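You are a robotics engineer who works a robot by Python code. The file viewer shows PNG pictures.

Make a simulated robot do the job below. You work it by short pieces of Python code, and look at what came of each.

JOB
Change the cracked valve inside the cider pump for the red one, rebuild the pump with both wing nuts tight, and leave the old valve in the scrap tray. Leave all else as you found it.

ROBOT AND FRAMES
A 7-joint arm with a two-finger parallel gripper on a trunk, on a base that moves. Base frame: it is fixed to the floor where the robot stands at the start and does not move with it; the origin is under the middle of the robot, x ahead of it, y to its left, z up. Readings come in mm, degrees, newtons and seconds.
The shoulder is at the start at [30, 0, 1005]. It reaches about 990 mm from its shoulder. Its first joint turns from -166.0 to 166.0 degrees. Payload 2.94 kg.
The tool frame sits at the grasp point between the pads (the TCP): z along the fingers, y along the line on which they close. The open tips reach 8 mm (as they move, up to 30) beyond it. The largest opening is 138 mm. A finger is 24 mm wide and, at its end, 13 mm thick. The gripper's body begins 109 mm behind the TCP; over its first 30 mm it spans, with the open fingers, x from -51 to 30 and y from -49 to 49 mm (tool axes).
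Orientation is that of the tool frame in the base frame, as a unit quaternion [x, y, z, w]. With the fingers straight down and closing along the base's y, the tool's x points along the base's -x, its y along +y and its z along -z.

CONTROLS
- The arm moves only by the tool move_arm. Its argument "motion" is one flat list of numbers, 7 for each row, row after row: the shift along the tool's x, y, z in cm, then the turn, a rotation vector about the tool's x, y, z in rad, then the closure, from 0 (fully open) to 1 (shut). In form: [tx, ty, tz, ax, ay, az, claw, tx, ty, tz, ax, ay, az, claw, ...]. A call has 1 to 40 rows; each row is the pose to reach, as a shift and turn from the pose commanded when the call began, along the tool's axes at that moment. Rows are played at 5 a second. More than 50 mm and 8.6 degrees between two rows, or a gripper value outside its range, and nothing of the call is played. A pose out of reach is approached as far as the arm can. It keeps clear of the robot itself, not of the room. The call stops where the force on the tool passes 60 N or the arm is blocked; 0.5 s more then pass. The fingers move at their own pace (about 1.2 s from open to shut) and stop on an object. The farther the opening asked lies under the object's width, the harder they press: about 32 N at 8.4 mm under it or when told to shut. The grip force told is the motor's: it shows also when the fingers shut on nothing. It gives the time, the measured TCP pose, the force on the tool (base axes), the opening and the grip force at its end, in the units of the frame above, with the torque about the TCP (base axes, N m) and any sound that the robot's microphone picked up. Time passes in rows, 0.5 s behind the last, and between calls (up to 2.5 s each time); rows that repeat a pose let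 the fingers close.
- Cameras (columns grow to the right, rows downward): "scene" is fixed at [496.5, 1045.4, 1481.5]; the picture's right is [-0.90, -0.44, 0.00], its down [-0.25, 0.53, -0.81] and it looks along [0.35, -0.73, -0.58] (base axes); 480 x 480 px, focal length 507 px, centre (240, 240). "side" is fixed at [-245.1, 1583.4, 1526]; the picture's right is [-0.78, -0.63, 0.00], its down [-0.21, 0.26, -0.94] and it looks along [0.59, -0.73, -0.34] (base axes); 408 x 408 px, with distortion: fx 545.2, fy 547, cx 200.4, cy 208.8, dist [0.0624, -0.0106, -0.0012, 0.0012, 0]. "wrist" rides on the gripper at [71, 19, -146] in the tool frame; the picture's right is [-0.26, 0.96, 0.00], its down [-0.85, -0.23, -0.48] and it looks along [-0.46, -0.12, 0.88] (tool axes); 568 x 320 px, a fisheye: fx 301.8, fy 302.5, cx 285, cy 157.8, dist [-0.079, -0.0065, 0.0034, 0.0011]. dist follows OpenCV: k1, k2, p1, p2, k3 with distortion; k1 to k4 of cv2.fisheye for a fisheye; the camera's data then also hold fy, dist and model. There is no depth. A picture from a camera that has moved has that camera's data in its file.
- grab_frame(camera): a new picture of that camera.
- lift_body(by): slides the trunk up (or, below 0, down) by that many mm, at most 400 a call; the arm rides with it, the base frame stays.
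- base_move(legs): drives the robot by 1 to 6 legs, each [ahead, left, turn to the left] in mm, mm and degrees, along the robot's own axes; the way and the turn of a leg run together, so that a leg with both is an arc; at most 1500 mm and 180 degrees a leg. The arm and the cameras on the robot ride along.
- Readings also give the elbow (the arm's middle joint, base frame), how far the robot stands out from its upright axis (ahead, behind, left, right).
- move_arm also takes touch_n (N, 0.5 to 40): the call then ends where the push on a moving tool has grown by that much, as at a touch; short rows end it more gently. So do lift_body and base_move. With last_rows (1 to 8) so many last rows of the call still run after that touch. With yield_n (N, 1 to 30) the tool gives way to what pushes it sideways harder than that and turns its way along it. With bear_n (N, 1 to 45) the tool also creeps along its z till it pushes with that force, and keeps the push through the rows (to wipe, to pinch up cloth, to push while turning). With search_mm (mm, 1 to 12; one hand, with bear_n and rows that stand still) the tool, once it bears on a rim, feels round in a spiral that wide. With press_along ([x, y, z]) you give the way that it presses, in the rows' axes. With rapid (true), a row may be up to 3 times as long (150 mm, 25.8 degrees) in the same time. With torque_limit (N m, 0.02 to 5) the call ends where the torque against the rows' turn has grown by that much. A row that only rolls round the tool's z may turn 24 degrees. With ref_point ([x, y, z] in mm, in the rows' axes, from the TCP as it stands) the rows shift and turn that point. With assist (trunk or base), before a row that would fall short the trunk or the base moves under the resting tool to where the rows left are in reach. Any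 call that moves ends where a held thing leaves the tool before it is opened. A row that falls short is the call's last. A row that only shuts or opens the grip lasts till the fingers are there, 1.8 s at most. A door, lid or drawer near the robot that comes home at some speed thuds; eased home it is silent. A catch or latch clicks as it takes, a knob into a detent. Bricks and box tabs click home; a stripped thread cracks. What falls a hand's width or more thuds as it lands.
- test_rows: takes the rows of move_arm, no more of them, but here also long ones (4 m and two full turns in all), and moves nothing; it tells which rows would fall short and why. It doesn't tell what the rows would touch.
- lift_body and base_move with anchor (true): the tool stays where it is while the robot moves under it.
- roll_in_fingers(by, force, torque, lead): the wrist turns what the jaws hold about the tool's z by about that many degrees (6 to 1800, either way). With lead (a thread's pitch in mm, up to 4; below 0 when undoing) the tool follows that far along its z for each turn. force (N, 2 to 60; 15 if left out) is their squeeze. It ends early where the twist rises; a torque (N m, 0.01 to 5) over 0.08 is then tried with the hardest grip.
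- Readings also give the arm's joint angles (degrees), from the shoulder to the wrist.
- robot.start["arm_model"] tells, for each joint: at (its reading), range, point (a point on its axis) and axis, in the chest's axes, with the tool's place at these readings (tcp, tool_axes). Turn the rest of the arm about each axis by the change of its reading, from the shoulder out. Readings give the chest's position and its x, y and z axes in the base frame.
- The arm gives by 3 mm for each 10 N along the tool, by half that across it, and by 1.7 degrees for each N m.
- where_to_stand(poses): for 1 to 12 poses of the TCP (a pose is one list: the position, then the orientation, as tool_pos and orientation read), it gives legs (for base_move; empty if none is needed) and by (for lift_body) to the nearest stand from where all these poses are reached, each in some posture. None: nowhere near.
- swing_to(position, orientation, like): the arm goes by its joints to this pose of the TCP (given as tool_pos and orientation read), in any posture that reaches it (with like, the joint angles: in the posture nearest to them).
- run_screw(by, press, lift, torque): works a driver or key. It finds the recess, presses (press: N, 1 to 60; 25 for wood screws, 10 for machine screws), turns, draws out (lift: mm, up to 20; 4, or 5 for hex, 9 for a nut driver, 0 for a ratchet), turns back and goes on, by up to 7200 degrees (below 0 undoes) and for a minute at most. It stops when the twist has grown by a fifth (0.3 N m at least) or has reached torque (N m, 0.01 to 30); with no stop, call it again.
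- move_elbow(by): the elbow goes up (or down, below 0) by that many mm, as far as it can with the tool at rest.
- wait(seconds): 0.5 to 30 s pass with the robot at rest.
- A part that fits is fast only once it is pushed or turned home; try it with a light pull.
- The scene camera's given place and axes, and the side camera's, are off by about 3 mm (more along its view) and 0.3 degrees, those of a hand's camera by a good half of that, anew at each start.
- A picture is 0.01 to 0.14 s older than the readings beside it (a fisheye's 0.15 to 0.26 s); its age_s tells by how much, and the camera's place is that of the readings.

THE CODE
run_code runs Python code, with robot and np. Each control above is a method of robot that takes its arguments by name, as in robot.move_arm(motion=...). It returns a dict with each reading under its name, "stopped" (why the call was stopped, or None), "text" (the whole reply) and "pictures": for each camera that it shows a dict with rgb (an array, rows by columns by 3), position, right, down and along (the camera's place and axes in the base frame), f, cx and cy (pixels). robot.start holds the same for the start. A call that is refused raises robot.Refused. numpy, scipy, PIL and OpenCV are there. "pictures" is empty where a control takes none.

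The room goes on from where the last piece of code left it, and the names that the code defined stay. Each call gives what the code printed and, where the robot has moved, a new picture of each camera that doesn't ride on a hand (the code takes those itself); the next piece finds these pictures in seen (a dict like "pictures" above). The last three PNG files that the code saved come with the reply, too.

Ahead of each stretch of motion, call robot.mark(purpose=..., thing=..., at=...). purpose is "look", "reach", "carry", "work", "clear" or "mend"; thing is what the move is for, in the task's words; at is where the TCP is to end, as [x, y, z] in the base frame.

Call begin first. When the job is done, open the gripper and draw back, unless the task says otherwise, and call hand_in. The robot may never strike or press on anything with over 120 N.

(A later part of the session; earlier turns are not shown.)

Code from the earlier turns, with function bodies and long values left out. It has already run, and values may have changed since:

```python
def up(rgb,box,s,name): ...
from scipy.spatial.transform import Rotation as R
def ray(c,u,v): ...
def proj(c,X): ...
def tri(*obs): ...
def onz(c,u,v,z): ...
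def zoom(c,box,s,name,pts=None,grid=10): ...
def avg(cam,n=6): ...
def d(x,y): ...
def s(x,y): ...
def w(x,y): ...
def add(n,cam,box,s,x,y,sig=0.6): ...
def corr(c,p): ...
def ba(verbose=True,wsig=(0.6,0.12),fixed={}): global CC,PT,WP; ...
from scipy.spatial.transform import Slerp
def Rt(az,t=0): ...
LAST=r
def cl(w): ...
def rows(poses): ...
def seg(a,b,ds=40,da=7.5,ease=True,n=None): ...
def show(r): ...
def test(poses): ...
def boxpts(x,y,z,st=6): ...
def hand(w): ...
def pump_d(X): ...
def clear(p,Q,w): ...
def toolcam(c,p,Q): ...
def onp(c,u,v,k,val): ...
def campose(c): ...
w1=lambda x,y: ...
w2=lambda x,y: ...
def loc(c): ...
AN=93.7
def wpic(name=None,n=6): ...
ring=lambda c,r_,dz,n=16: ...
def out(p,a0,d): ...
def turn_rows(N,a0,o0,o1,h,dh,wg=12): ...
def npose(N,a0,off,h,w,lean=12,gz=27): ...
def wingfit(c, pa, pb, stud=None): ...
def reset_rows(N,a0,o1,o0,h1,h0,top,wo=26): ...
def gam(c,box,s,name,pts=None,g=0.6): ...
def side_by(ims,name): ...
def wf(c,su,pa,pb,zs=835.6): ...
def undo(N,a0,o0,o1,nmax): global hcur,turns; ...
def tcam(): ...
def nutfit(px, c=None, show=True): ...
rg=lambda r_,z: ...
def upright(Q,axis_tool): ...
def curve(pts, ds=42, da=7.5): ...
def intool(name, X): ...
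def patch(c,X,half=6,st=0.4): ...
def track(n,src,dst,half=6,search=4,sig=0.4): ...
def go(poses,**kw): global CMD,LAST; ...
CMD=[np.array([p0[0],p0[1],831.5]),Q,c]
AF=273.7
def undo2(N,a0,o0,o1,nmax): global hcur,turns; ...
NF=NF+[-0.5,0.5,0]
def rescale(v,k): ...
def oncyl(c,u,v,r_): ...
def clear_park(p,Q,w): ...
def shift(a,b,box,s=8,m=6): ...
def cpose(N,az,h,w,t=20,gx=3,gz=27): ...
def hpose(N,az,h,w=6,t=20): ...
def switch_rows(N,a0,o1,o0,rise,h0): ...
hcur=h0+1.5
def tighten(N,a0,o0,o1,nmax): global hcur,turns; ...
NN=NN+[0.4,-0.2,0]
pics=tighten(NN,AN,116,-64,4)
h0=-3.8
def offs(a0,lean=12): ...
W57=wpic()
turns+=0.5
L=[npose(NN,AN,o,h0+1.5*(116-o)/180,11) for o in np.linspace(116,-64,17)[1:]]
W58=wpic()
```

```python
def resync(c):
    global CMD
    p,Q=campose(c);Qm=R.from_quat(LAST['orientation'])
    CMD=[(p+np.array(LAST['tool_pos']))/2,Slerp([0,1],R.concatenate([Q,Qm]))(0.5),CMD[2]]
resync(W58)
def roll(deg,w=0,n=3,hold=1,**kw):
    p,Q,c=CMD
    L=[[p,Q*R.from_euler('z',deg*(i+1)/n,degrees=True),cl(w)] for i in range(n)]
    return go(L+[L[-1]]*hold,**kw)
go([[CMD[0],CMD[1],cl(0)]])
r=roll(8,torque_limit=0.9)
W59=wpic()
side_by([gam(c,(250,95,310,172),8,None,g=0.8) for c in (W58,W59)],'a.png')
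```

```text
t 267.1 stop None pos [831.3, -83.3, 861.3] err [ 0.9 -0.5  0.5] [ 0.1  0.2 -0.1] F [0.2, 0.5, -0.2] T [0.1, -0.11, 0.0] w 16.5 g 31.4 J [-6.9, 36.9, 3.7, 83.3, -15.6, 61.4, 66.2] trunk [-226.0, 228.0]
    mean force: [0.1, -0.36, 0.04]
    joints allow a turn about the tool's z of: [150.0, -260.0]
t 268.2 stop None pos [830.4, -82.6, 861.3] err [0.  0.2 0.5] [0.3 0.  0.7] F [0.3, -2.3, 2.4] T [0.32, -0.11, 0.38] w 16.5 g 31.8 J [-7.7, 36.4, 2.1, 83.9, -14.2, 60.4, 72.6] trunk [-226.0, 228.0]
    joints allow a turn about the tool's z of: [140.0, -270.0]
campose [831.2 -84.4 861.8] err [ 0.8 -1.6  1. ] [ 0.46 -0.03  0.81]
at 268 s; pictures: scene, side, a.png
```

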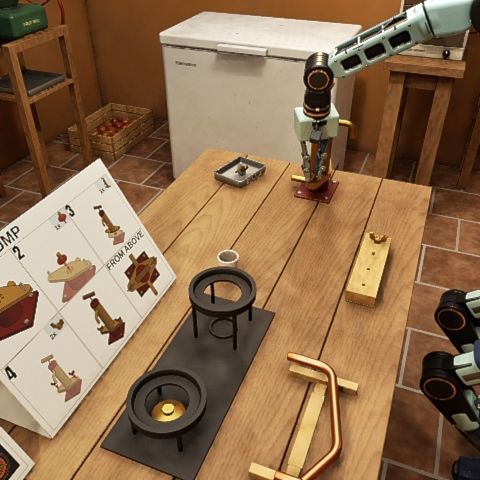

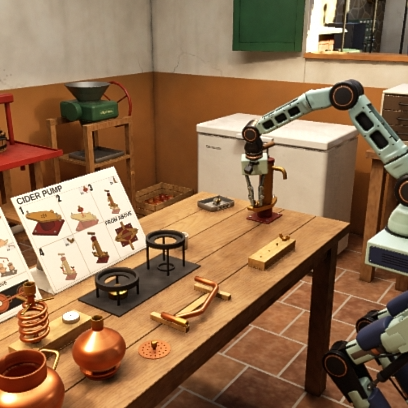

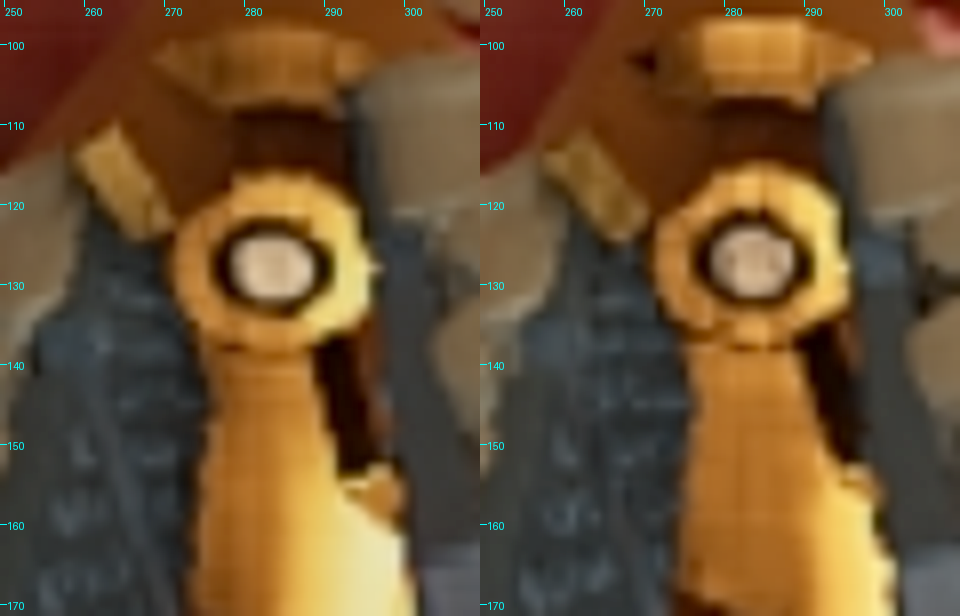

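```python
def wingaz(c,pa,zt=848):
    q=onz(corr(c,WP),*pa,zt)-onz(corr(c,WP),*STUDPX,837.4);return float(np.degrees(np.arctan2(q[1],q[0])))
r=roll(7,torque_limit=0.6)
W60=wpic()
side_by([gam(c,(250,95,310,172),8,None,g=0.8) for c in (W59,W60)],'a.png')
```

```text
t 269.2 stop None pos [830.6, -82.9, 861.5] err [ 0.2 -0.1  0.7] [0.5 0.3 0.8] F [0.6, -2.9, 1.8] T [0.34, -0.05, 0.6] w 16.5 g 31.7 J [-8.6, 36.5, 0.6, 83.6, -13.0, 60.6, 78.5] trunk [-226.0, 228.0]
    joints allow a turn about the tool's z of: [140.0, -280.0]
campose [829.7 -84.1 862.7] err [-0.7 -1.2  1.9] [0.65 0.24 0.74]
at 269 s; pictures: scene, side, a.png
```

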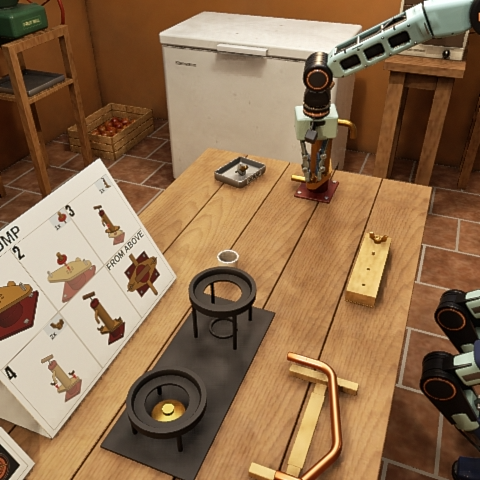

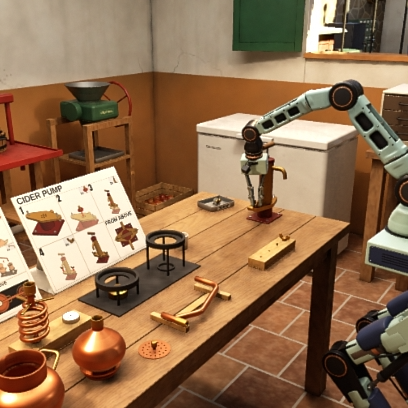

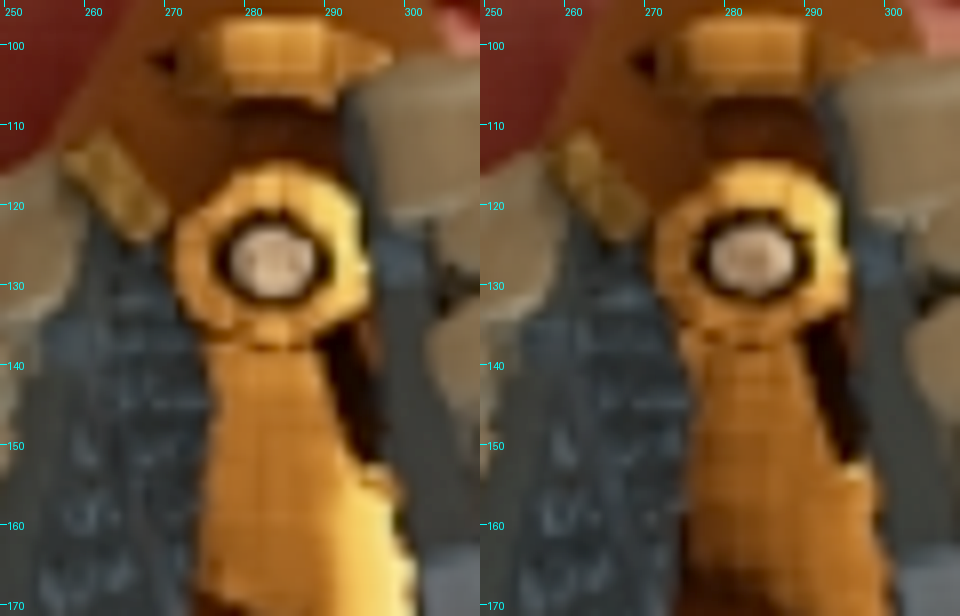

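```python
r=roll(9,torque_limit=0.5)
W61=wpic()
side_by([gam(c,(250,95,310,172),8,None,g=0.8) for c in (W60,W61)],'a.png')
```

```text
t 270.1 stop None pos [830.5, -83.0, 861.7] err [ 0.1 -0.2  0.9] [0.5 0.3 1.4] F [-1.2, -3.5, 2.9] T [0.29, 0.01, 0.75] w 17.1 g 31.7 J [-10.1, 36.5, -1.4, 83.6, -11.7, 60.4, 86.1] trunk [-226.0, 228.0]
    joints allow a turn about the tool's z of: [130.0, -290.0]
campose [829.5 -85.3 861.8] err [-0.9 -2.4  1. ] [0.47 0.3  1.42]
at 270 s; pictures: scene, side, a.png
```

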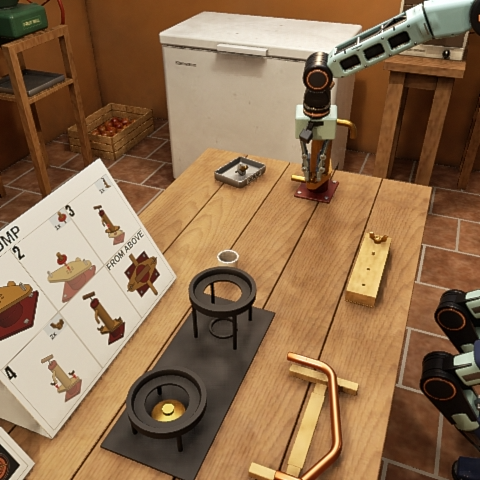

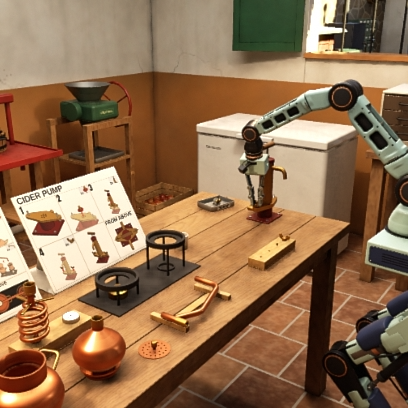

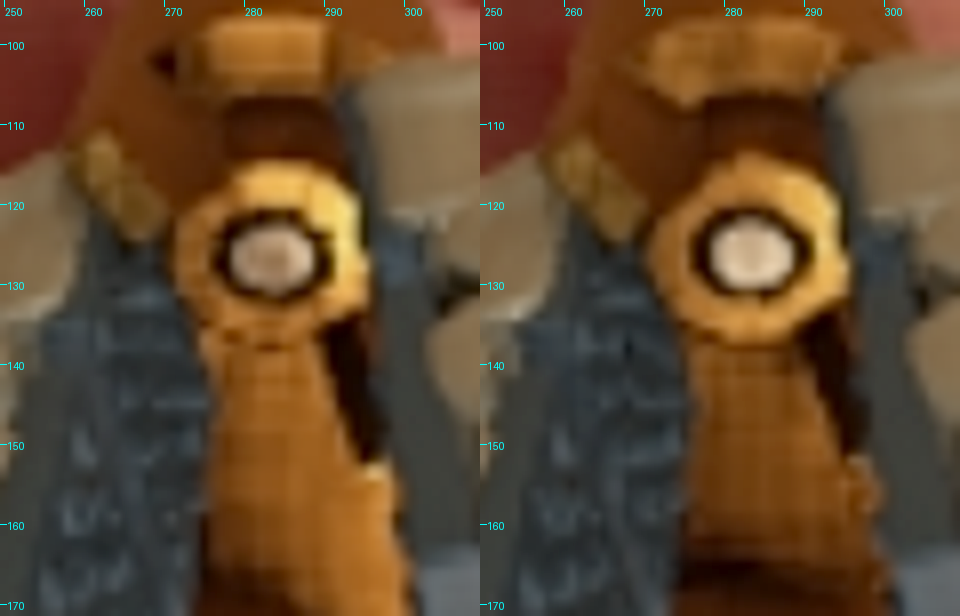

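```python
r=roll(7,torque_limit=0.3)
W62=wpic()
side_by([gam(c,(250,95,310,172),8,None,g=0.8) for c in (W61,W62)],'a.png')
```

```text
t 271.1 stop None pos [830.9, -84.3, 862.4] err [ 0.5 -1.5  1.6] [0.7 0.5 1.2] F [-0.3, -3.6, 2.8] T [0.3, 0.05, 0.91] w 17.1 g 31.6 J [-11.0, 36.6, -2.9, 83.5, -10.5, 60.4, 92.1] trunk [-226.0, 228.0]
    joints allow a turn about the tool's z of: [120.0, -290.0]
campose [830.3 -84.2 861.5] err [-0.1 -1.3  0.8] [0.53 0.39 1.38]
at 271 s; pictures: scene, side, a.png
```

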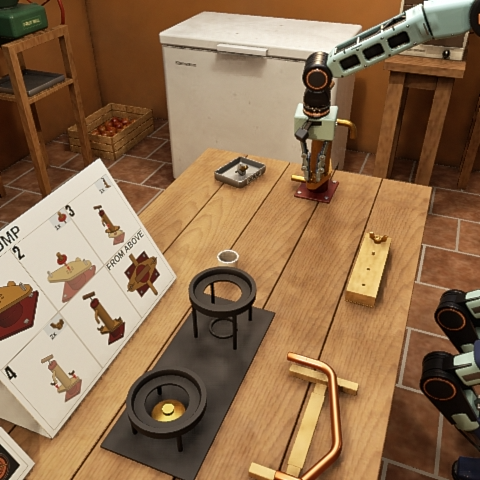

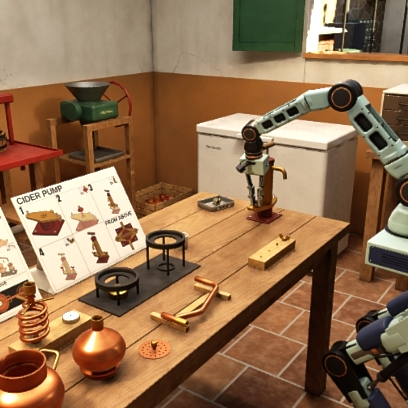

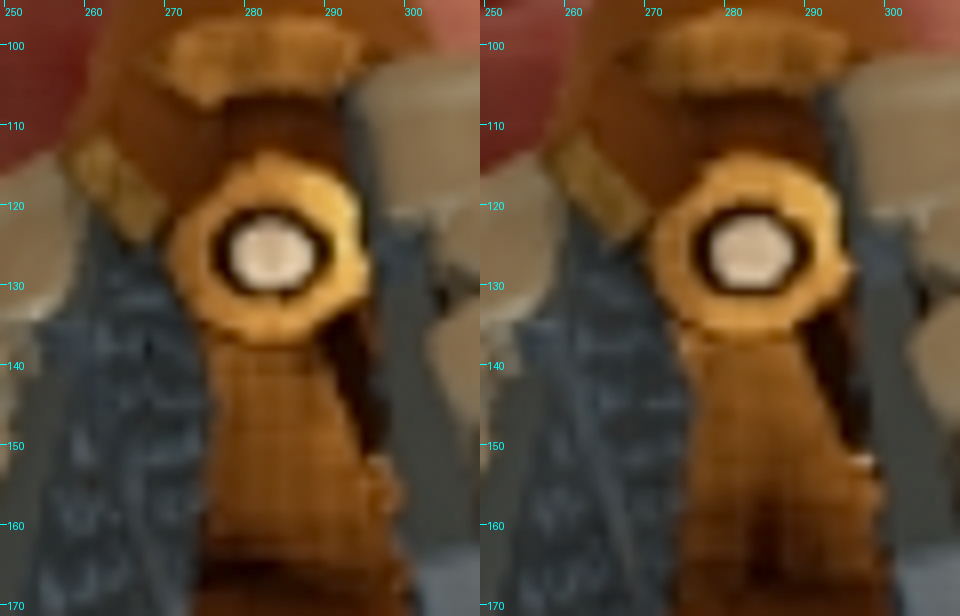

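```python
p,Q,c=CMD
Qb=Q*R.from_euler('z',-3,degrees=True)
robot.mark(purpose='clear',thing='near wing nut',at=list(p+[0,5,27]))
go([[p,Qb,cl(28)],[p+[0,1,13],Qb,cl(28)],[p+[0,6,27],Qb,cl(28)]])
W63=wpic()
PG1=PT['peg1'].copy()
tg=cpose(PG1,161,25,28)
L=curve([CMD,[np.array([790,-40,905.]),Rt(118,13),cl(28)],[np.array([690,25,895.]),Rt(146,17),cl(28)],[tg[0]+[6,-3,22],Rt(159,19.5),cl(28)],tg])
print(len(L),[round(clear(a,b,28)) for a,b,c_ in L])
robot.mark(purpose='reach',thing='far wing nut',at=list(cpose(PG1,161,-4,28)[0]))
go(L+[tg])
W64=wpic('W64')
for n in ('c3','hole','c1'): track(n,'W49','W64',half=5)
side_by([gam(W63,(240,70,330,170),6,None,g=0.9)],'b.png')
gam(W64,(240,70,330,170),10,'a.png',pts=proj(corr(W64,WP),PG1),g=0.9)
```

```text
t 272.1 stop None pos [831.2, -74.7, 885.4] err [ 0.8  2.1 -2.4] [-0.2  0.3 -0. ] F [0.7, -1.0, -0.7] T [-0.01, -0.02, 0.02] w 27.7 g 0.0 J [-12.1, 35.5, -2.9, 81.4, -11.1, 64.0, 91.3] trunk [-226.0, 228.0]
    joints allow a turn about the tool's z of: [120.0, -290.0]
campose [830.8 -76.4 885.6] err [ 0.5  0.4 -2.1] [-0.25  0.18 -0.07]
11 [24, 37, 56, 80, 109, 136, 159, 186, 214, 224, 226]
t 274.8 stop None pos [613.8, 60.3, 853.6] err [-0.5  1.8  1.8] [-0.   0.2 -0. ] F [0.3, 0.0, 0.6] T [-0.01, 0.01, -0.01] w 27.7 g 0.1 J [-30.5, 8.0, 9.3, 132.6, -34.1, 33.6, 86.0] trunk [-226.0, 228.0]
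    joints allow a turn about the tool's z of: [90.0, -290.0]
campose [613.5  59.5 851.8] err [-0.8  1.  -0. ] [-0.01  0.18 -0.18]
c3 [-0.4  0.2] 0.95; hole [ 0.  -0.6] 0.99; c1 [ 1.6 -2.4] 0.59;
at 275 s; pictures: scene, side, b.png, a.png
```

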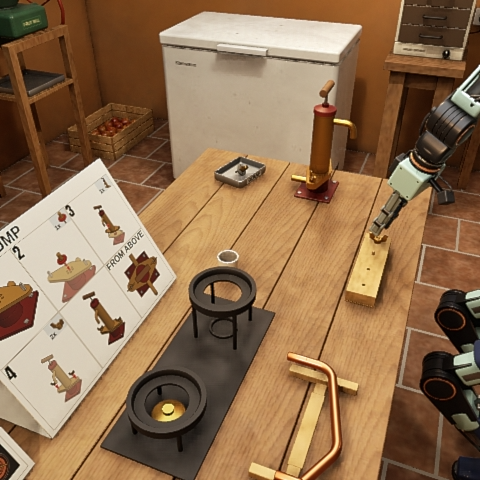

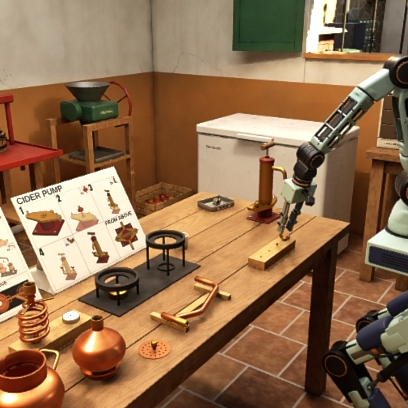

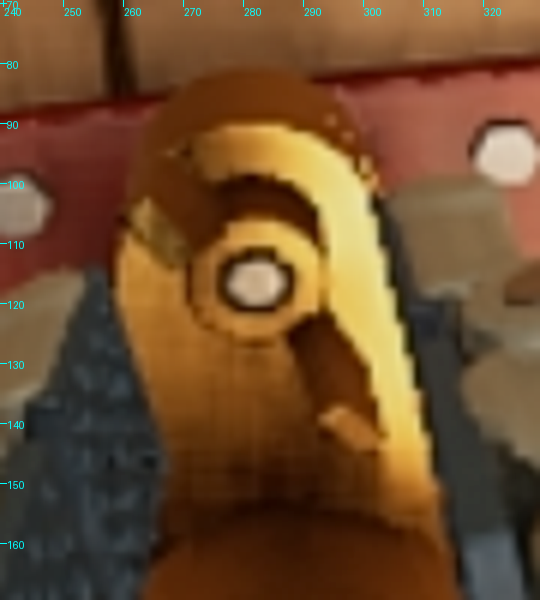

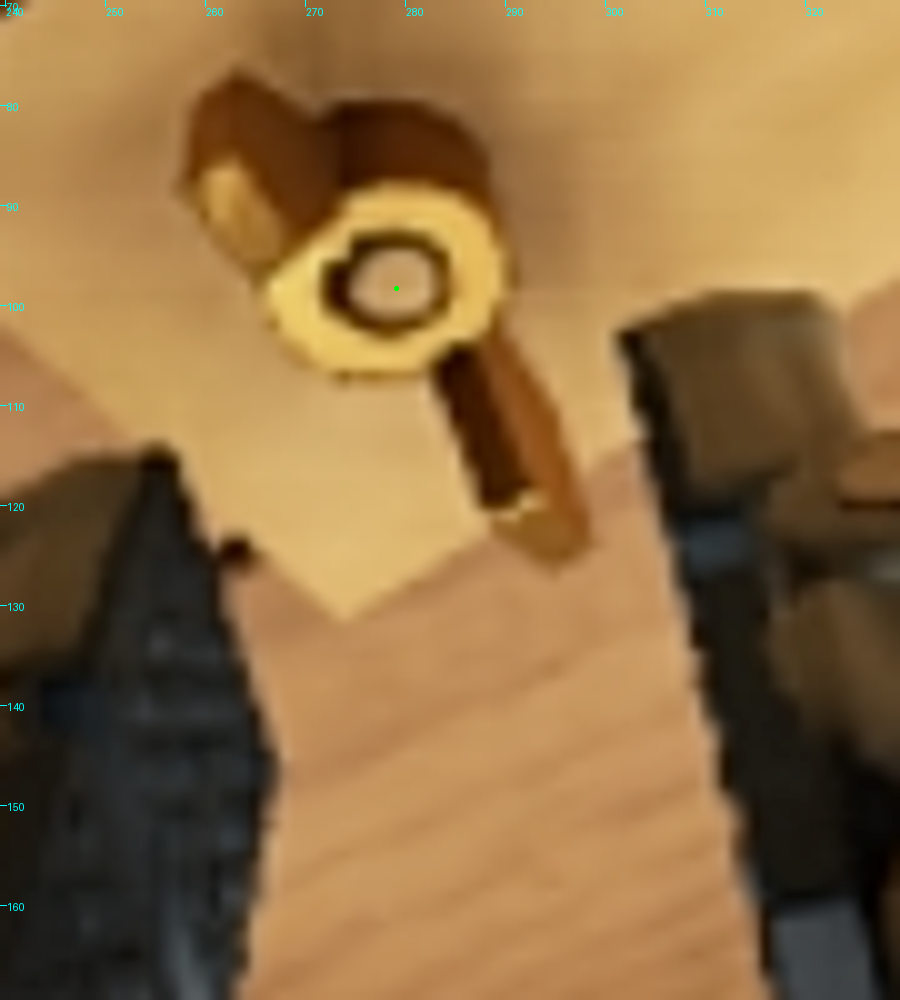

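```python
add('peg1','W64',(240,70),10,394,283,0.4);add('c4','W64',(240,70),10,346,622,0.5)
ba(False,wsig=(0.8,0.15));C=CC['W64'];zb=PT['hole'][2]
hub=onz(C,278.2,97.6,zb+10);a=onz(C,260.5,86,zb+21.3);b=onz(C,296,125.2,zb+21.3);q=a-b
waz=float(np.degrees(np.arctan2(q[1],q[0]))%360);print(zb,PT['peg1'],hub,(a+b)/2,np.linalg.norm(q),waz)
hc=CMD[0]+CMD[1].apply(intool('W64',hub));print('hub top in commanded frame',hc)
def tpose(N,az,h,w):
    Q=Rt(az,20);return [N+[0,0,h]-Q.apply([1.2,0,23.0]),Q,cl(w)]
go([tpose(hc,waz-21,h,26) for h in (19,10,4,0)],touch_n=4)
W65=wpic('W65')
for n in ('c3','hole','peg1','peg2'): track(n,'W64' if n!='peg2' else 'W49','W65',half=5)
ba(False,wsig=(0.8,0.15));ht=intool('W65',onz(CC['W64'],278.2,97.6,PT['hole'][2]+10));print('hub in tool',ht)
gam(W65,(245,85,325,175),9,'a.png',g=0.9)
```

```text
790.9398530407349 [620.40036464  56.43576248 800.22580921] [619.3  56.5 800.9] [618.45  56.95 812.2 ] 41.10012165432119 180.13940551447982
hub top in commanded frame [620.41882437  55.3661895  800.40370052]
t 276.5 stop None pos [615.3, 57.8, 824.6] err [1.2 0.  2.2] [ 0.   0.3 -0.1] F [0.1, -0.8, -0.6] T [0.01, 0.0, 0.01] w 25.6 g 0.1 J [-32.0, 12.3, 7.5, 133.5, -39.6, 30.1, 93.7] trunk [-226.0, 228.0]
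    joints allow a turn about the tool's z of: [180.0, -290.0]
campose [615.5  57.2 824.1] err [ 1.4 -0.6  1.7] [ 0.03  0.3  -0.05]
c3 [ 1.4 -1. ] 0.95; hole [1.  0.4] 0.99; peg1 [ 1.6 -0.8] 0.91; peg2 [-4.   3.2] 0.58; hub in tool [ 3.35970377  0.72478507 22.23510064]
at 276 s; pictures: scene, side, a.png
```

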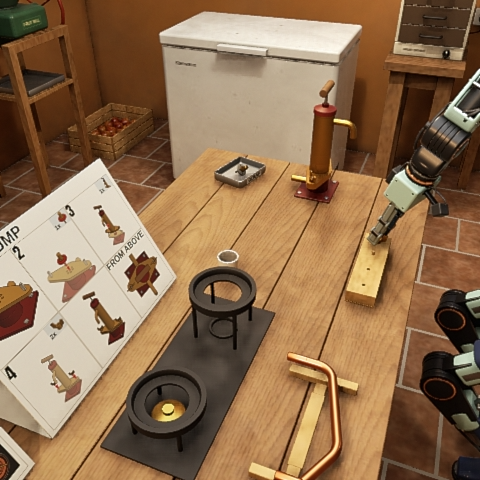

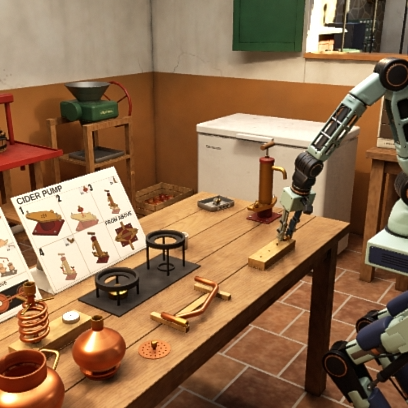

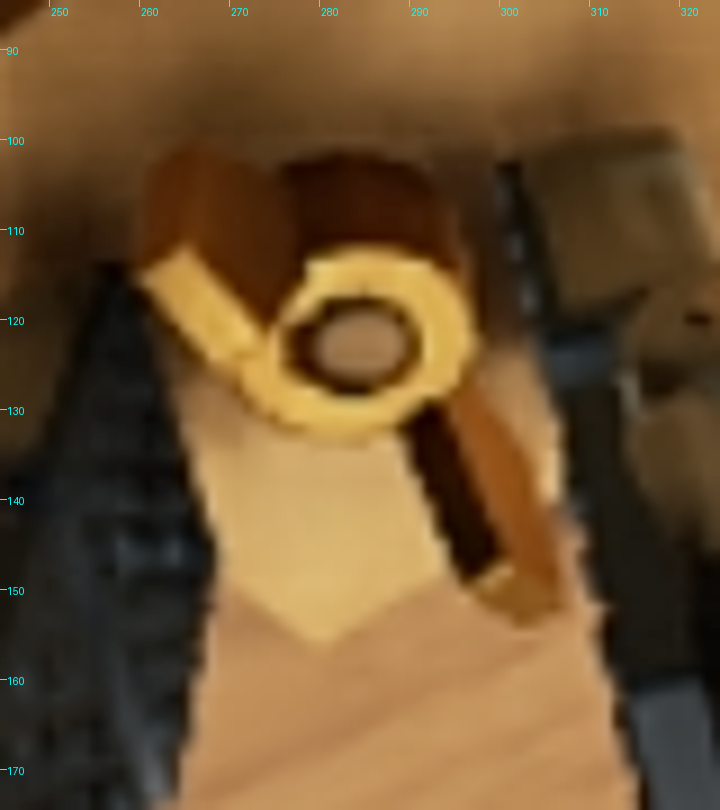

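```python
p,Q,c=CMD;p=p+Q.apply([1.0,1.0,-0.2])
r=go([[p,Q,cl(22)],[p,Q,cl(6)],[p,Q,cl(6)]])
W66=wpic('W66')
for n in ('c3','hole','peg1'): track(n,'W64','W66',half=5)
ba(False,wsig=(0.8,0.15));pg=intool('W66',PT['peg1']);print('peg in tool',pg)
robot.mark(purpose='carry',thing='far wing nut',at=[845,-232,864])
r=go([[p+[0,0.3,d_],Q,cl(6)] for d_ in (3,8,16)])
W67=wpic()
side_by([gam(c_,(250,95,310,165),8,None,g=0.8) for c_ in (W66,W67)],'a.png')
```

```text
t 277.5 stop None pos [614.8, 58.0, 823.5] err [ 1.3 -1.1  1.2] [-0.   0.2 -0.1] F [0.5, -0.2, 0.5] T [0.02, -0.03, 0.02] w 16.0 g 28.6 J [-32.3, 12.5, 7.5, 133.4, -39.7, 30.2, 94.0] trunk [-226.0, 228.0]
    mean force: [0.81, -0.6, -0.18]
    joints allow a turn about the tool's z of: [170.0, -290.0]
campose [615.1  59.1 824. ] err [1.6 0.  1.7] [-0.08  0.26 -0.09]
c3 [ 1.4 -0.4] 0.96; hole [1.  0.8] 0.99; peg1 [1.6 0. ] 0.84; peg in tool [1.63436733e+00 1.81200131e-03 2.34484275e+01]
t 278.6 stop None pos [613.6, 59.8, 839.2] err [0.1 0.4 0.9] [-0.1  0.4  0. ] F [0.3, -0.1, -0.2] T [-0.01, 0.03, 0.02] w 16.0 g 28.7 J [-31.4, 10.2, 8.5, 132.8, -36.5, 32.4, 90.6] trunk [-226.0, 228.0]
    joints allow a turn about the tool's z of: [90.0, -290.0]
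campose [612.7  59.8 838.3] err [-0.9  0.4  0. ] [ 0.1   0.33 -0.12]
at 279 s; pictures: scene, side, a.png
```

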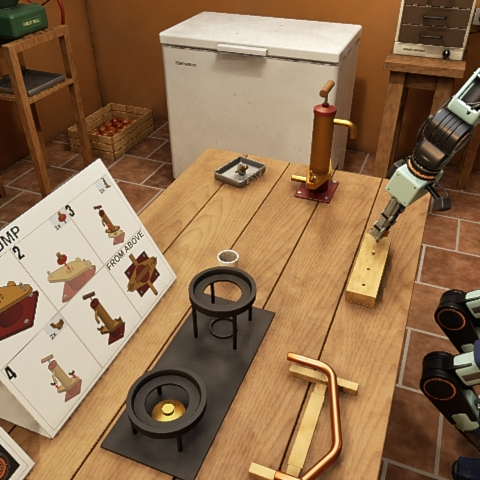

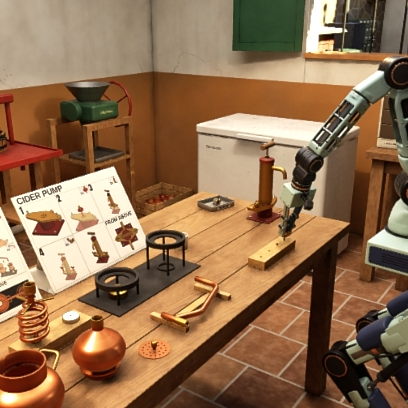

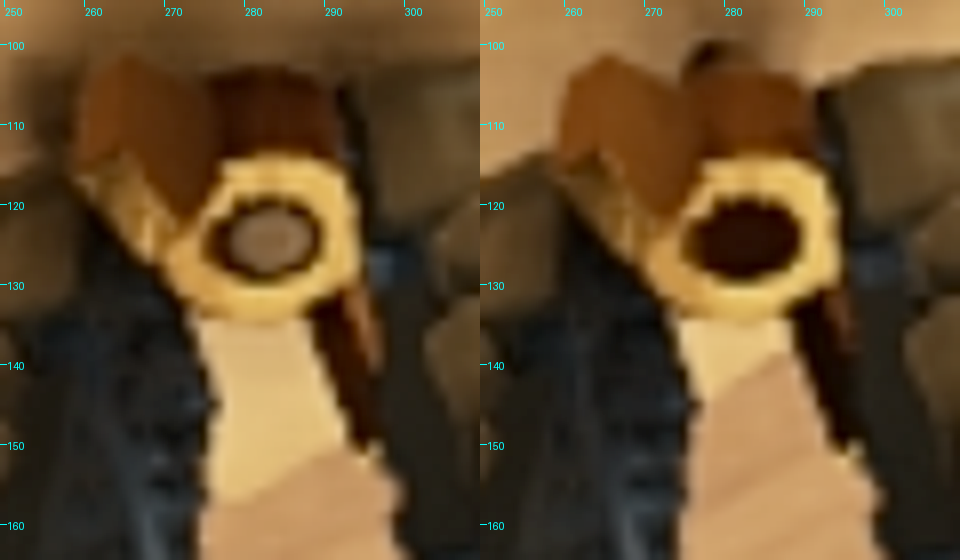

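```python
HT=onp(tcam(),282.6,124.4,2,22.8);UPT=CMD[1].inv().apply([0,0,1]);HB=HT-10*UPT;print(HT,HB)
SF=PT['studF'].copy();SF[2]=PT['studN'][2];print(SF)
AZ0=320
tg=hpose(SF,AZ0,7);c=cl(6)
L=curve([CMD,[CMD[0]+[14,-22,45],Rt(166,17),c],[np.array([665,-130,895.]),Rt(212,12),c],[np.array([735,-255,900.]),Rt(258,14),c],[np.array([820,-262,898.]),Rt(300,18),c],[tg[0]+[-1,-6,10],Rt(AZ0-2,20),c],tg])
print(len(L),[round(clear(a,b,17)) for a,b,c_ in L])
print([round((l[0]+l[1].apply(HB))[2]) for l in L])
test(L+[hpose(SF,AZ0,-6)]+[hpose(SF,a,-6) for a in (300,280,260,240,220,206)])
```

```text
[ 2.  -0.2 22.8] [ 5.42020143 -0.2        32.19692621]
[ 840.09002428 -227.66392368  837.89140808]
29 [220, 211, 200, 187, 171, 152, 132, 112, 93, 74, 59, 49, 47, 55, 65, 74, 77, 67, 57, 49, 43, 39, 38, 37, 35, 31, 28, 24, 18]
[820, 839, 851, 853, 855, 857, 859, 860, 861, 862, 862, 864, 865, 866, 867, 867, 867, 867, 867, 867, 867, 866, 866, 865, 864, 862, 859, 855, 845]
every row is in reach
at 279 s; pictures: scene, side
```

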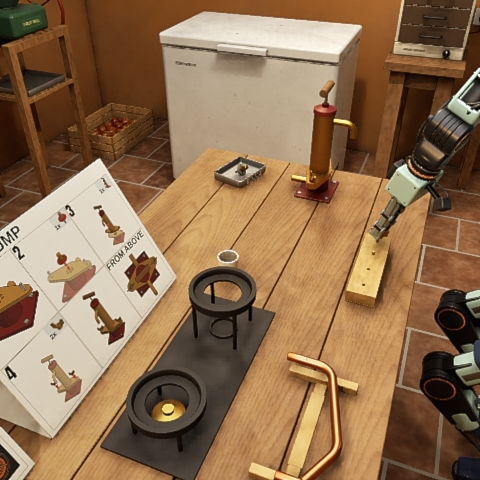

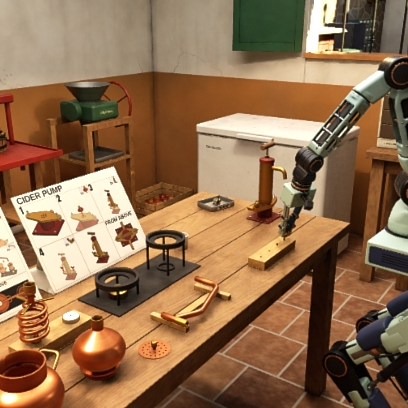

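```python
go(L+[tg])
W68=wpic('W68')
track('sc3','W31','W68',half=6);track('sc2','W31','W68',half=6)
zoom(W68,(0,0,568,320),2,'b.png',grid=50)
C=corr(W68,WP)
gam(W68,(255,75,315,145),12,'a.png',pts=proj(C,ring(SF,4.3,-10.3)),g=0.7)
```

```text
t 285.0 stop None pos [844.7, -231.6, 877.1] err [0.2 0.  0.1] [ 0.   0.2 -0.1] F [0.5, 0.7, 0.7] T [0.04, -0.01, -0.03] w 16.0 g 28.4 J [17.0, 57.5, 6.4, 44.5, 3.4, 96.3, -153.0] trunk [-226.0, 228.0]
    joints allow a turn about the tool's z of: [340.0, -20.0]
campose [ 843.2 -231.4  877.6] err [-1.2  0.2  0.6] [-0.13  0.27 -0.15]
sc3 [-4.   0.4] 0.4; sc2 [ 4.  -3.6] 0.12;
at 285 s; pictures: scene, side, b.png, a.png
```

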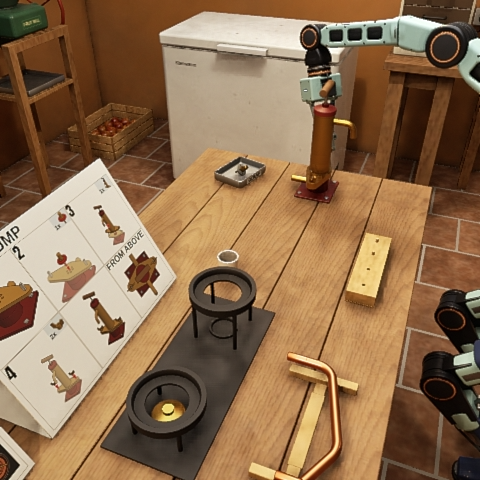

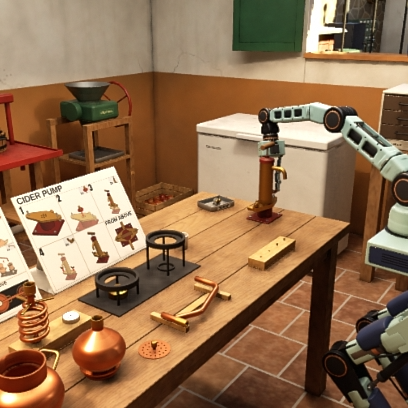

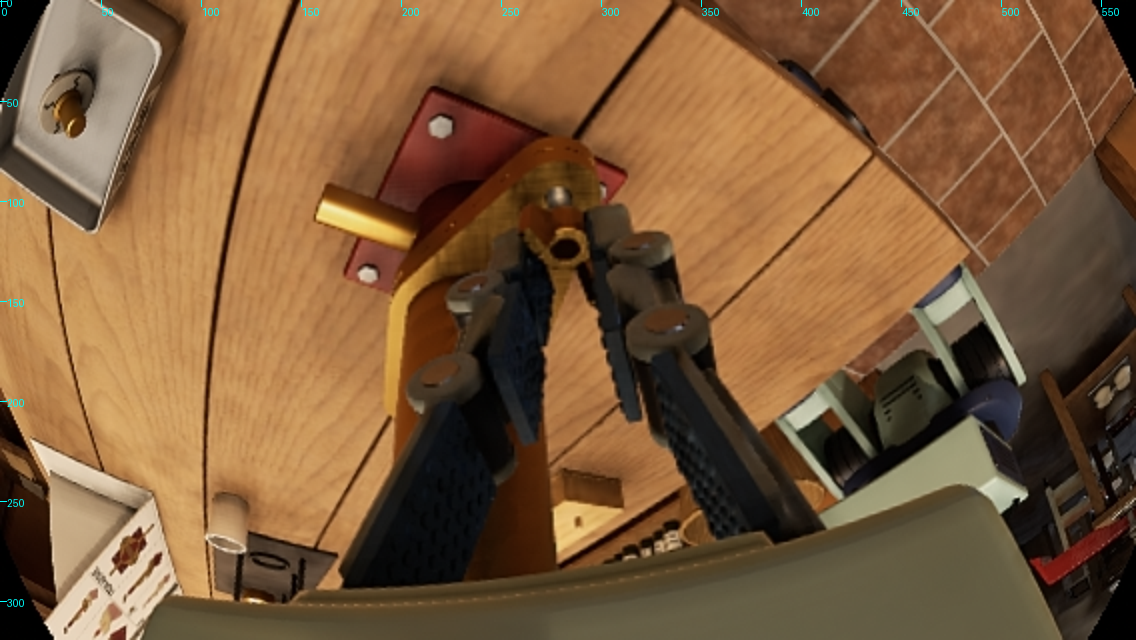

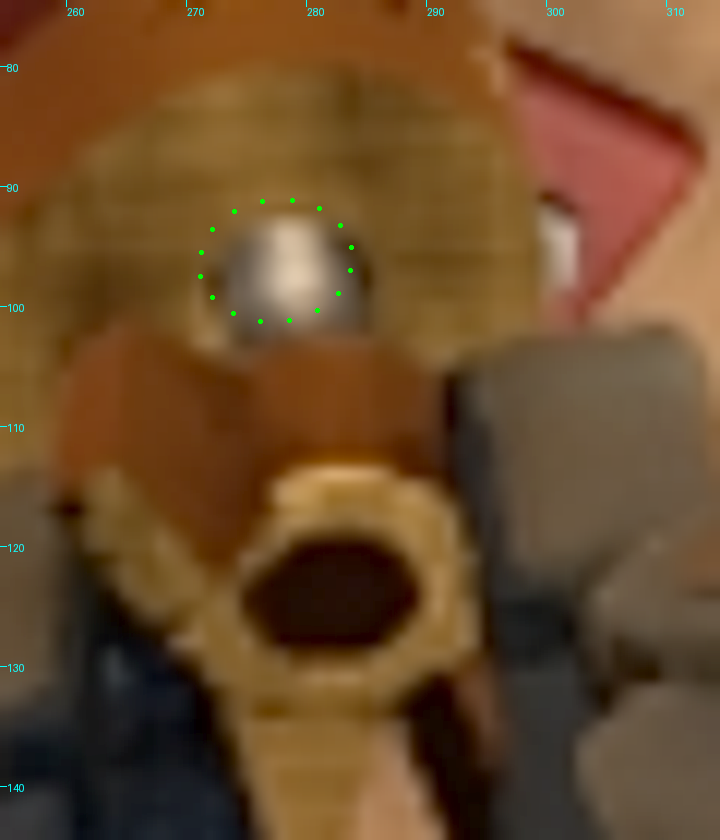

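```python
CC['W68']=corr(W68,WP)
foot=onz(CC['W68'],278.7,97.9,SF[2]-10.3);d_=CMD[1].apply(intool('W68',np.r_[foot[:2],SF[2]])-HB);print(foot,d_)
p,Q,c=CMD;p=p+np.r_[d_[:2]*0.7,0]
r=go([[p-[0,0,k],Q,c] for k in (1.5,4,7,10,12.5,15,17,19)],touch_n=3)
W69=wpic()
side_by([gam(c_,(250,80,315,150),8,None,g=0.7) for c_ in (W68,W69)],'a.png')
```

```text
[ 838.6 -227.   827.6] [-0.0665907   0.52761673 -7.56928463]
t 286.9 stop stopped in row 7: the force on the tool changed by as much as was asked; the commanded pose now lies on the row's line, as far along as the tool got pos [844.7, -230.6, 864.6] err [ 0.3  0.7 -0. ] [ 0.   0.2 -0.1] F [1.1, 0.4, 0.4] T [0.04, -0.12, 0.05] w 16.0 g 28.9 J [17.2, 57.7, 6.6, 46.2, 3.4, 94.3, -153.2] trunk [-226.0, 228.0]
    joints allow a turn about the tool's z of: [340.0, -20.0]
    stopped in row 7: the force on the tool changed by as much as was asked; the commanded pose now lies on the row's line, as far along as the tool got
campose [ 843.6 -230.5  864.4] err [-0.9  0.8 -0.2] [-0.06  0.11 -0.15]
at 287 s; pictures: scene, side, a.png
```

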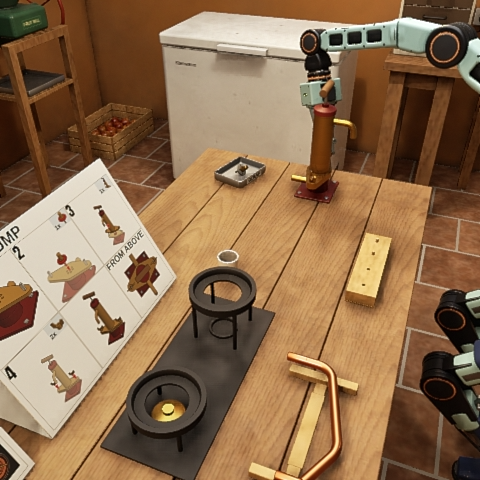

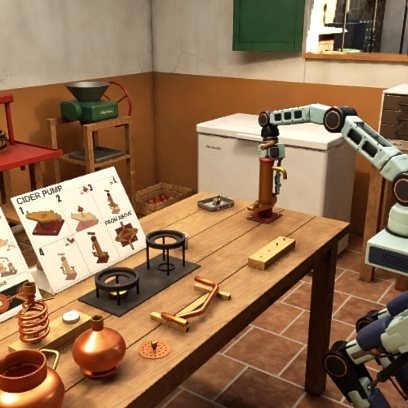

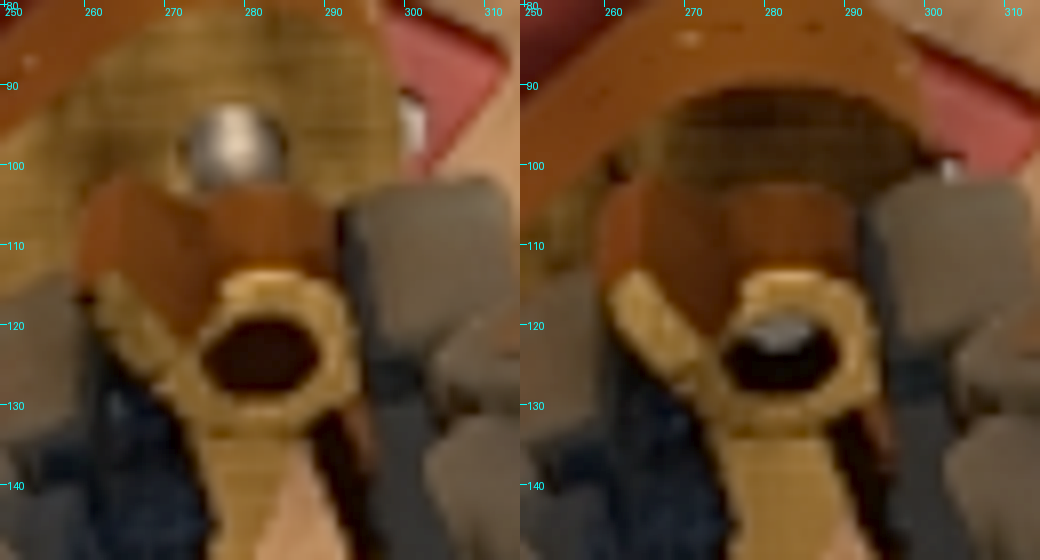

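```python
A0=CMD[0]+CMD[1].apply(HB)+[0.1,0.1,0];print(A0)
azs=[320,316,310]+list(np.linspace(302.5,212,13))+[207,205]
L=[hpose(A0,a,-2.0-(320-a)/360) for a in azs]
print([round(clear(a,b,17)) for a,b,c_ in L])
robot.mark(purpose='work',thing='far wing nut',at=list(L[-1][0]))
r=go(L,torque_limit=0.4)
W70=wpic()
if not r['stopped']:
    p,Q,c=CMD;F0=r['contact_force'][2]
    r=go([[p+[0,0,4.0 if F0>-1 else 2.5],Q,c]]*2)
W71=wpic()
side_by([gam(c_,(250,80,315,170),5,None,g=0.7) for c_ in (W69,W70,W71)],'a.png')
```

```text
[ 840.14341079 -227.19459197  832.51640808]
[17, 18, 19, 21, 23, 26, 27, 28, 27, 25, 22, 20, 18, 17, 14, 12, 10, 10]
t 290.7 stop None pos [836.1, -229.6, 863.0] err [ 1.4 -0.1  0.7] [-0.2 -0.2 -0.2] F [3.6, 1.0, 4.3] T [0.07, -0.15, -0.02] w 16.0 g 28.7 J [8.1, 29.5, -11.6, 98.0, 29.4, 41.4, -62.9] trunk [-226.0, 228.0]
    joints allow a turn about the tool's z of: [260.0, -170.0]
campose [ 833.7 -230.5  864.4] err [-1.  -1.   2.1] [-0.25 -0.13 -0.33]
t 291.1 stop None pos [836.2, -229.6, 863.0] err [ 1.5 -0.1 -3.3] [-0.3  0.  -0.2] F [4.6, -0.3, -3.8] T [0.04, -0.21, 0.03] w 16.0 g 28.3 J [8.0, 29.4, -11.7, 98.0, 29.2, 41.5, -62.6] trunk [-226.0, 228.0]
    joints allow a turn about the tool's z of: [260.0, -170.0]
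campose [ 834.5 -229.4  864.9] err [-0.1  0.1 -1.4] [-0.17  0.07 -0.24]
at 291 s; pictures: scene, side, a.png
```

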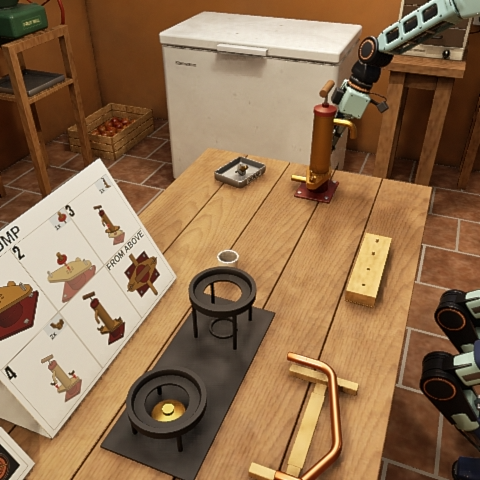

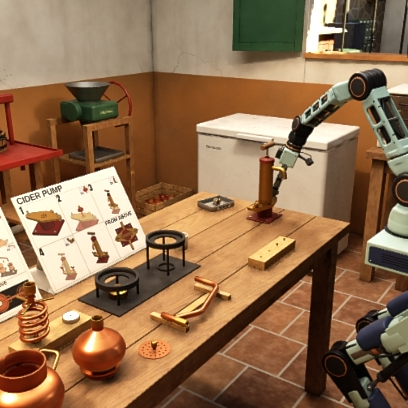

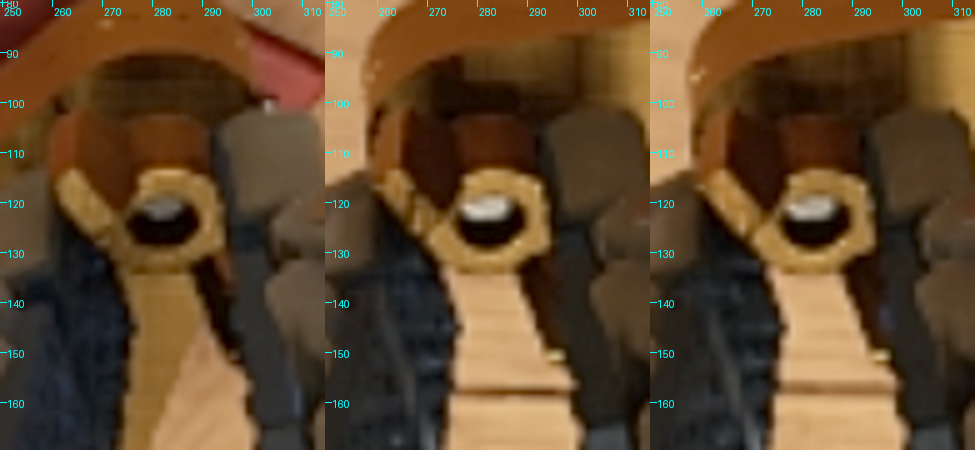

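```python
Pc=HT-3.3*UPT
Ac=CMD[0]+CMD[1].apply(Pc)+[0.7,0,-3.0]
Q1=npose(NF,AF,-115,0,12)[1];Q0=CMD[1]
sl=Slerp([0,1],R.concatenate([Q0,Q1]));n=int(np.ceil(np.degrees((Q0.inv()*Q1).magnitude())/7.5))
L=[[Ac-sl(u).apply(Pc),sl(u),cl(12)] for u in np.linspace(0,1,n+1)]
print(Ac,n,[round(clear(a,b,17)) for a,b,c_ in L])
```

```text
[ 840.84341079 -227.19459197  837.89696363] 7 [9, 8, 6, 2, 7, 11, 12, 12]
at 291 s; pictures: none, as the robot has not moved
```

```python
ex=(Rt(AF,1)*Rt(AF,0).inv()).as_rotvec()
Qs=[R.from_rotvec(ex*5*np.sin(np.pi*u))*sl(u) for u in np.linspace(0,1,9)]
L=[[Ac-Q_.apply(Pc),Q_,cl(12)] for Q_ in Qs]
print([round(clear(a,b,17)) for a,b,c_ in L],[round(np.degrees((Qs[i].inv()*Qs[i+1]).magnitude()),1) for i in range(8)])
assert min(clear(a,b,17) for a,b,c_ in L)>7
r=go(L,torque_limit=0.4);turns=(320-159)/360
W72=wpic()
gam(W72,(245,85,325,180),8,'a.png',g=0.8)
```

```text
[9, 12, 13, 17, 17, 17, 16, 15, 12] [np.float64(7.1), np.float64(7.0), np.float64(6.8), np.float64(6.6), np.float64(6.4), np.float64(6.3), np.float64(6.3), np.float64(6.3)]
t 293.3 stop None pos [843.0, -235.1, 867.7] err [-1.2 -1.6  4.7] [-0.1  0.3 -0.1] F [-1.1, -2.8, 7.0] T [0.03, -0.02, 0.07] w 13.3 g 5.9 J [3.1, 45.2, -23.0, 70.6, 27.9, 74.2, -8.8] trunk [-226.0, 228.0]
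    joints allow a turn about the tool's z of: [200.0, -210.0]
campose [ 842.4 -235.6  866.5] err [-1.7 -2.1  3.5] [-0.1   0.43 -0.23]
at 293 s; pictures: scene, side, a.png
```

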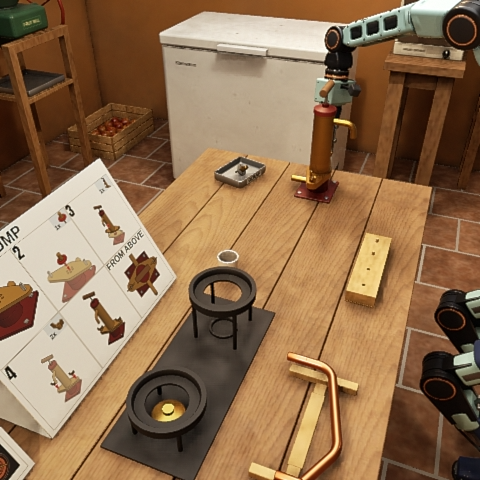

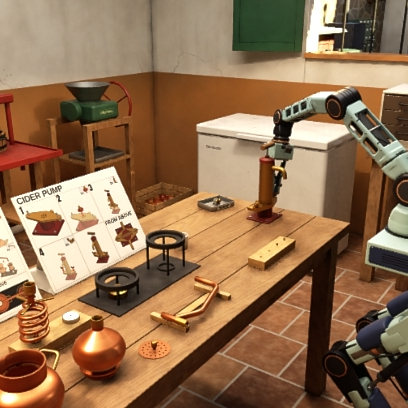

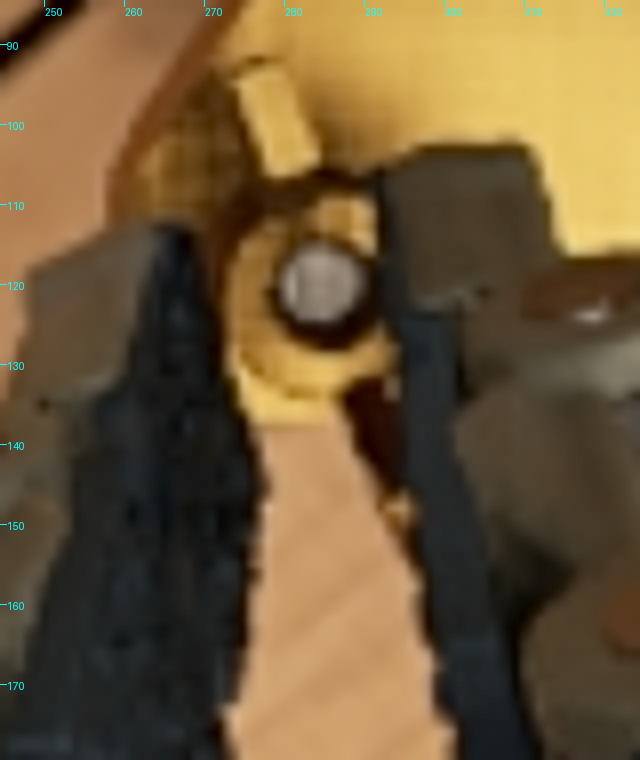

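```python
cc=corr(W72,WP);st=onz(cc,284.6,120,837.6);print(st)
for z in (850,852,854):
    a=onz(cc,276.9,92.7,z);q=a-st;print(z,np.linalg.norm(q[:2]).round(1),(np.degrees(np.arctan2(q[1],q[0]))%360-AF).round(1))
p,Q=campose(W72);print('stud in commanded frame (loaded)',CMD[0]+(st-p))
```

```text
[ 840.5 -227.9  837.6]
850 20.2 -113.0
852 20.6 -112.7
854 21.0 -112.3
stud in commanded frame (loaded) [ 842.24840875 -225.82479265  834.12513036]
at 293 s; pictures: none, as the robot has not moved
```

```python
NF=np.array([840.3,-227.3,836.6]);turns=0.5;rise=4-turns;h0=-5.8+rise
L=reset_rows(NF,AF,-115,46,1.5,h0,21.5+rise)
print([round(clear(a,b,26)) for a,b,c_ in L])
r=go(L)
W73=wpic()
gam(W73,(245,85,325,180),8,'a.png',g=0.8)
```

```text
[11, 10, 14, 18, 12, 14, 10, 17, 12, 10, 12, 14, 15]
t 296.2 stop None pos [840.3, -232.8, 858.6] err [-0.4  0.1 -2.1] [-0.2  0.3  0.1] F [-0.2, 0.6, 0.8] T [-0.02, 0.0, 0.0] w 25.9 g 0.1 J [21.5, 43.5, 9.1, 72.2, 5.2, 68.9, -156.7] trunk [-226.0, 228.0]
    joints allow a turn about the tool's z of: [360.0, -50.0]
campose [ 839.6 -233.4  861. ] err [-1.  -0.5  0.3] [-0.21  0.29  0.05]
at 296 s; pictures: scene, side, a.png
```

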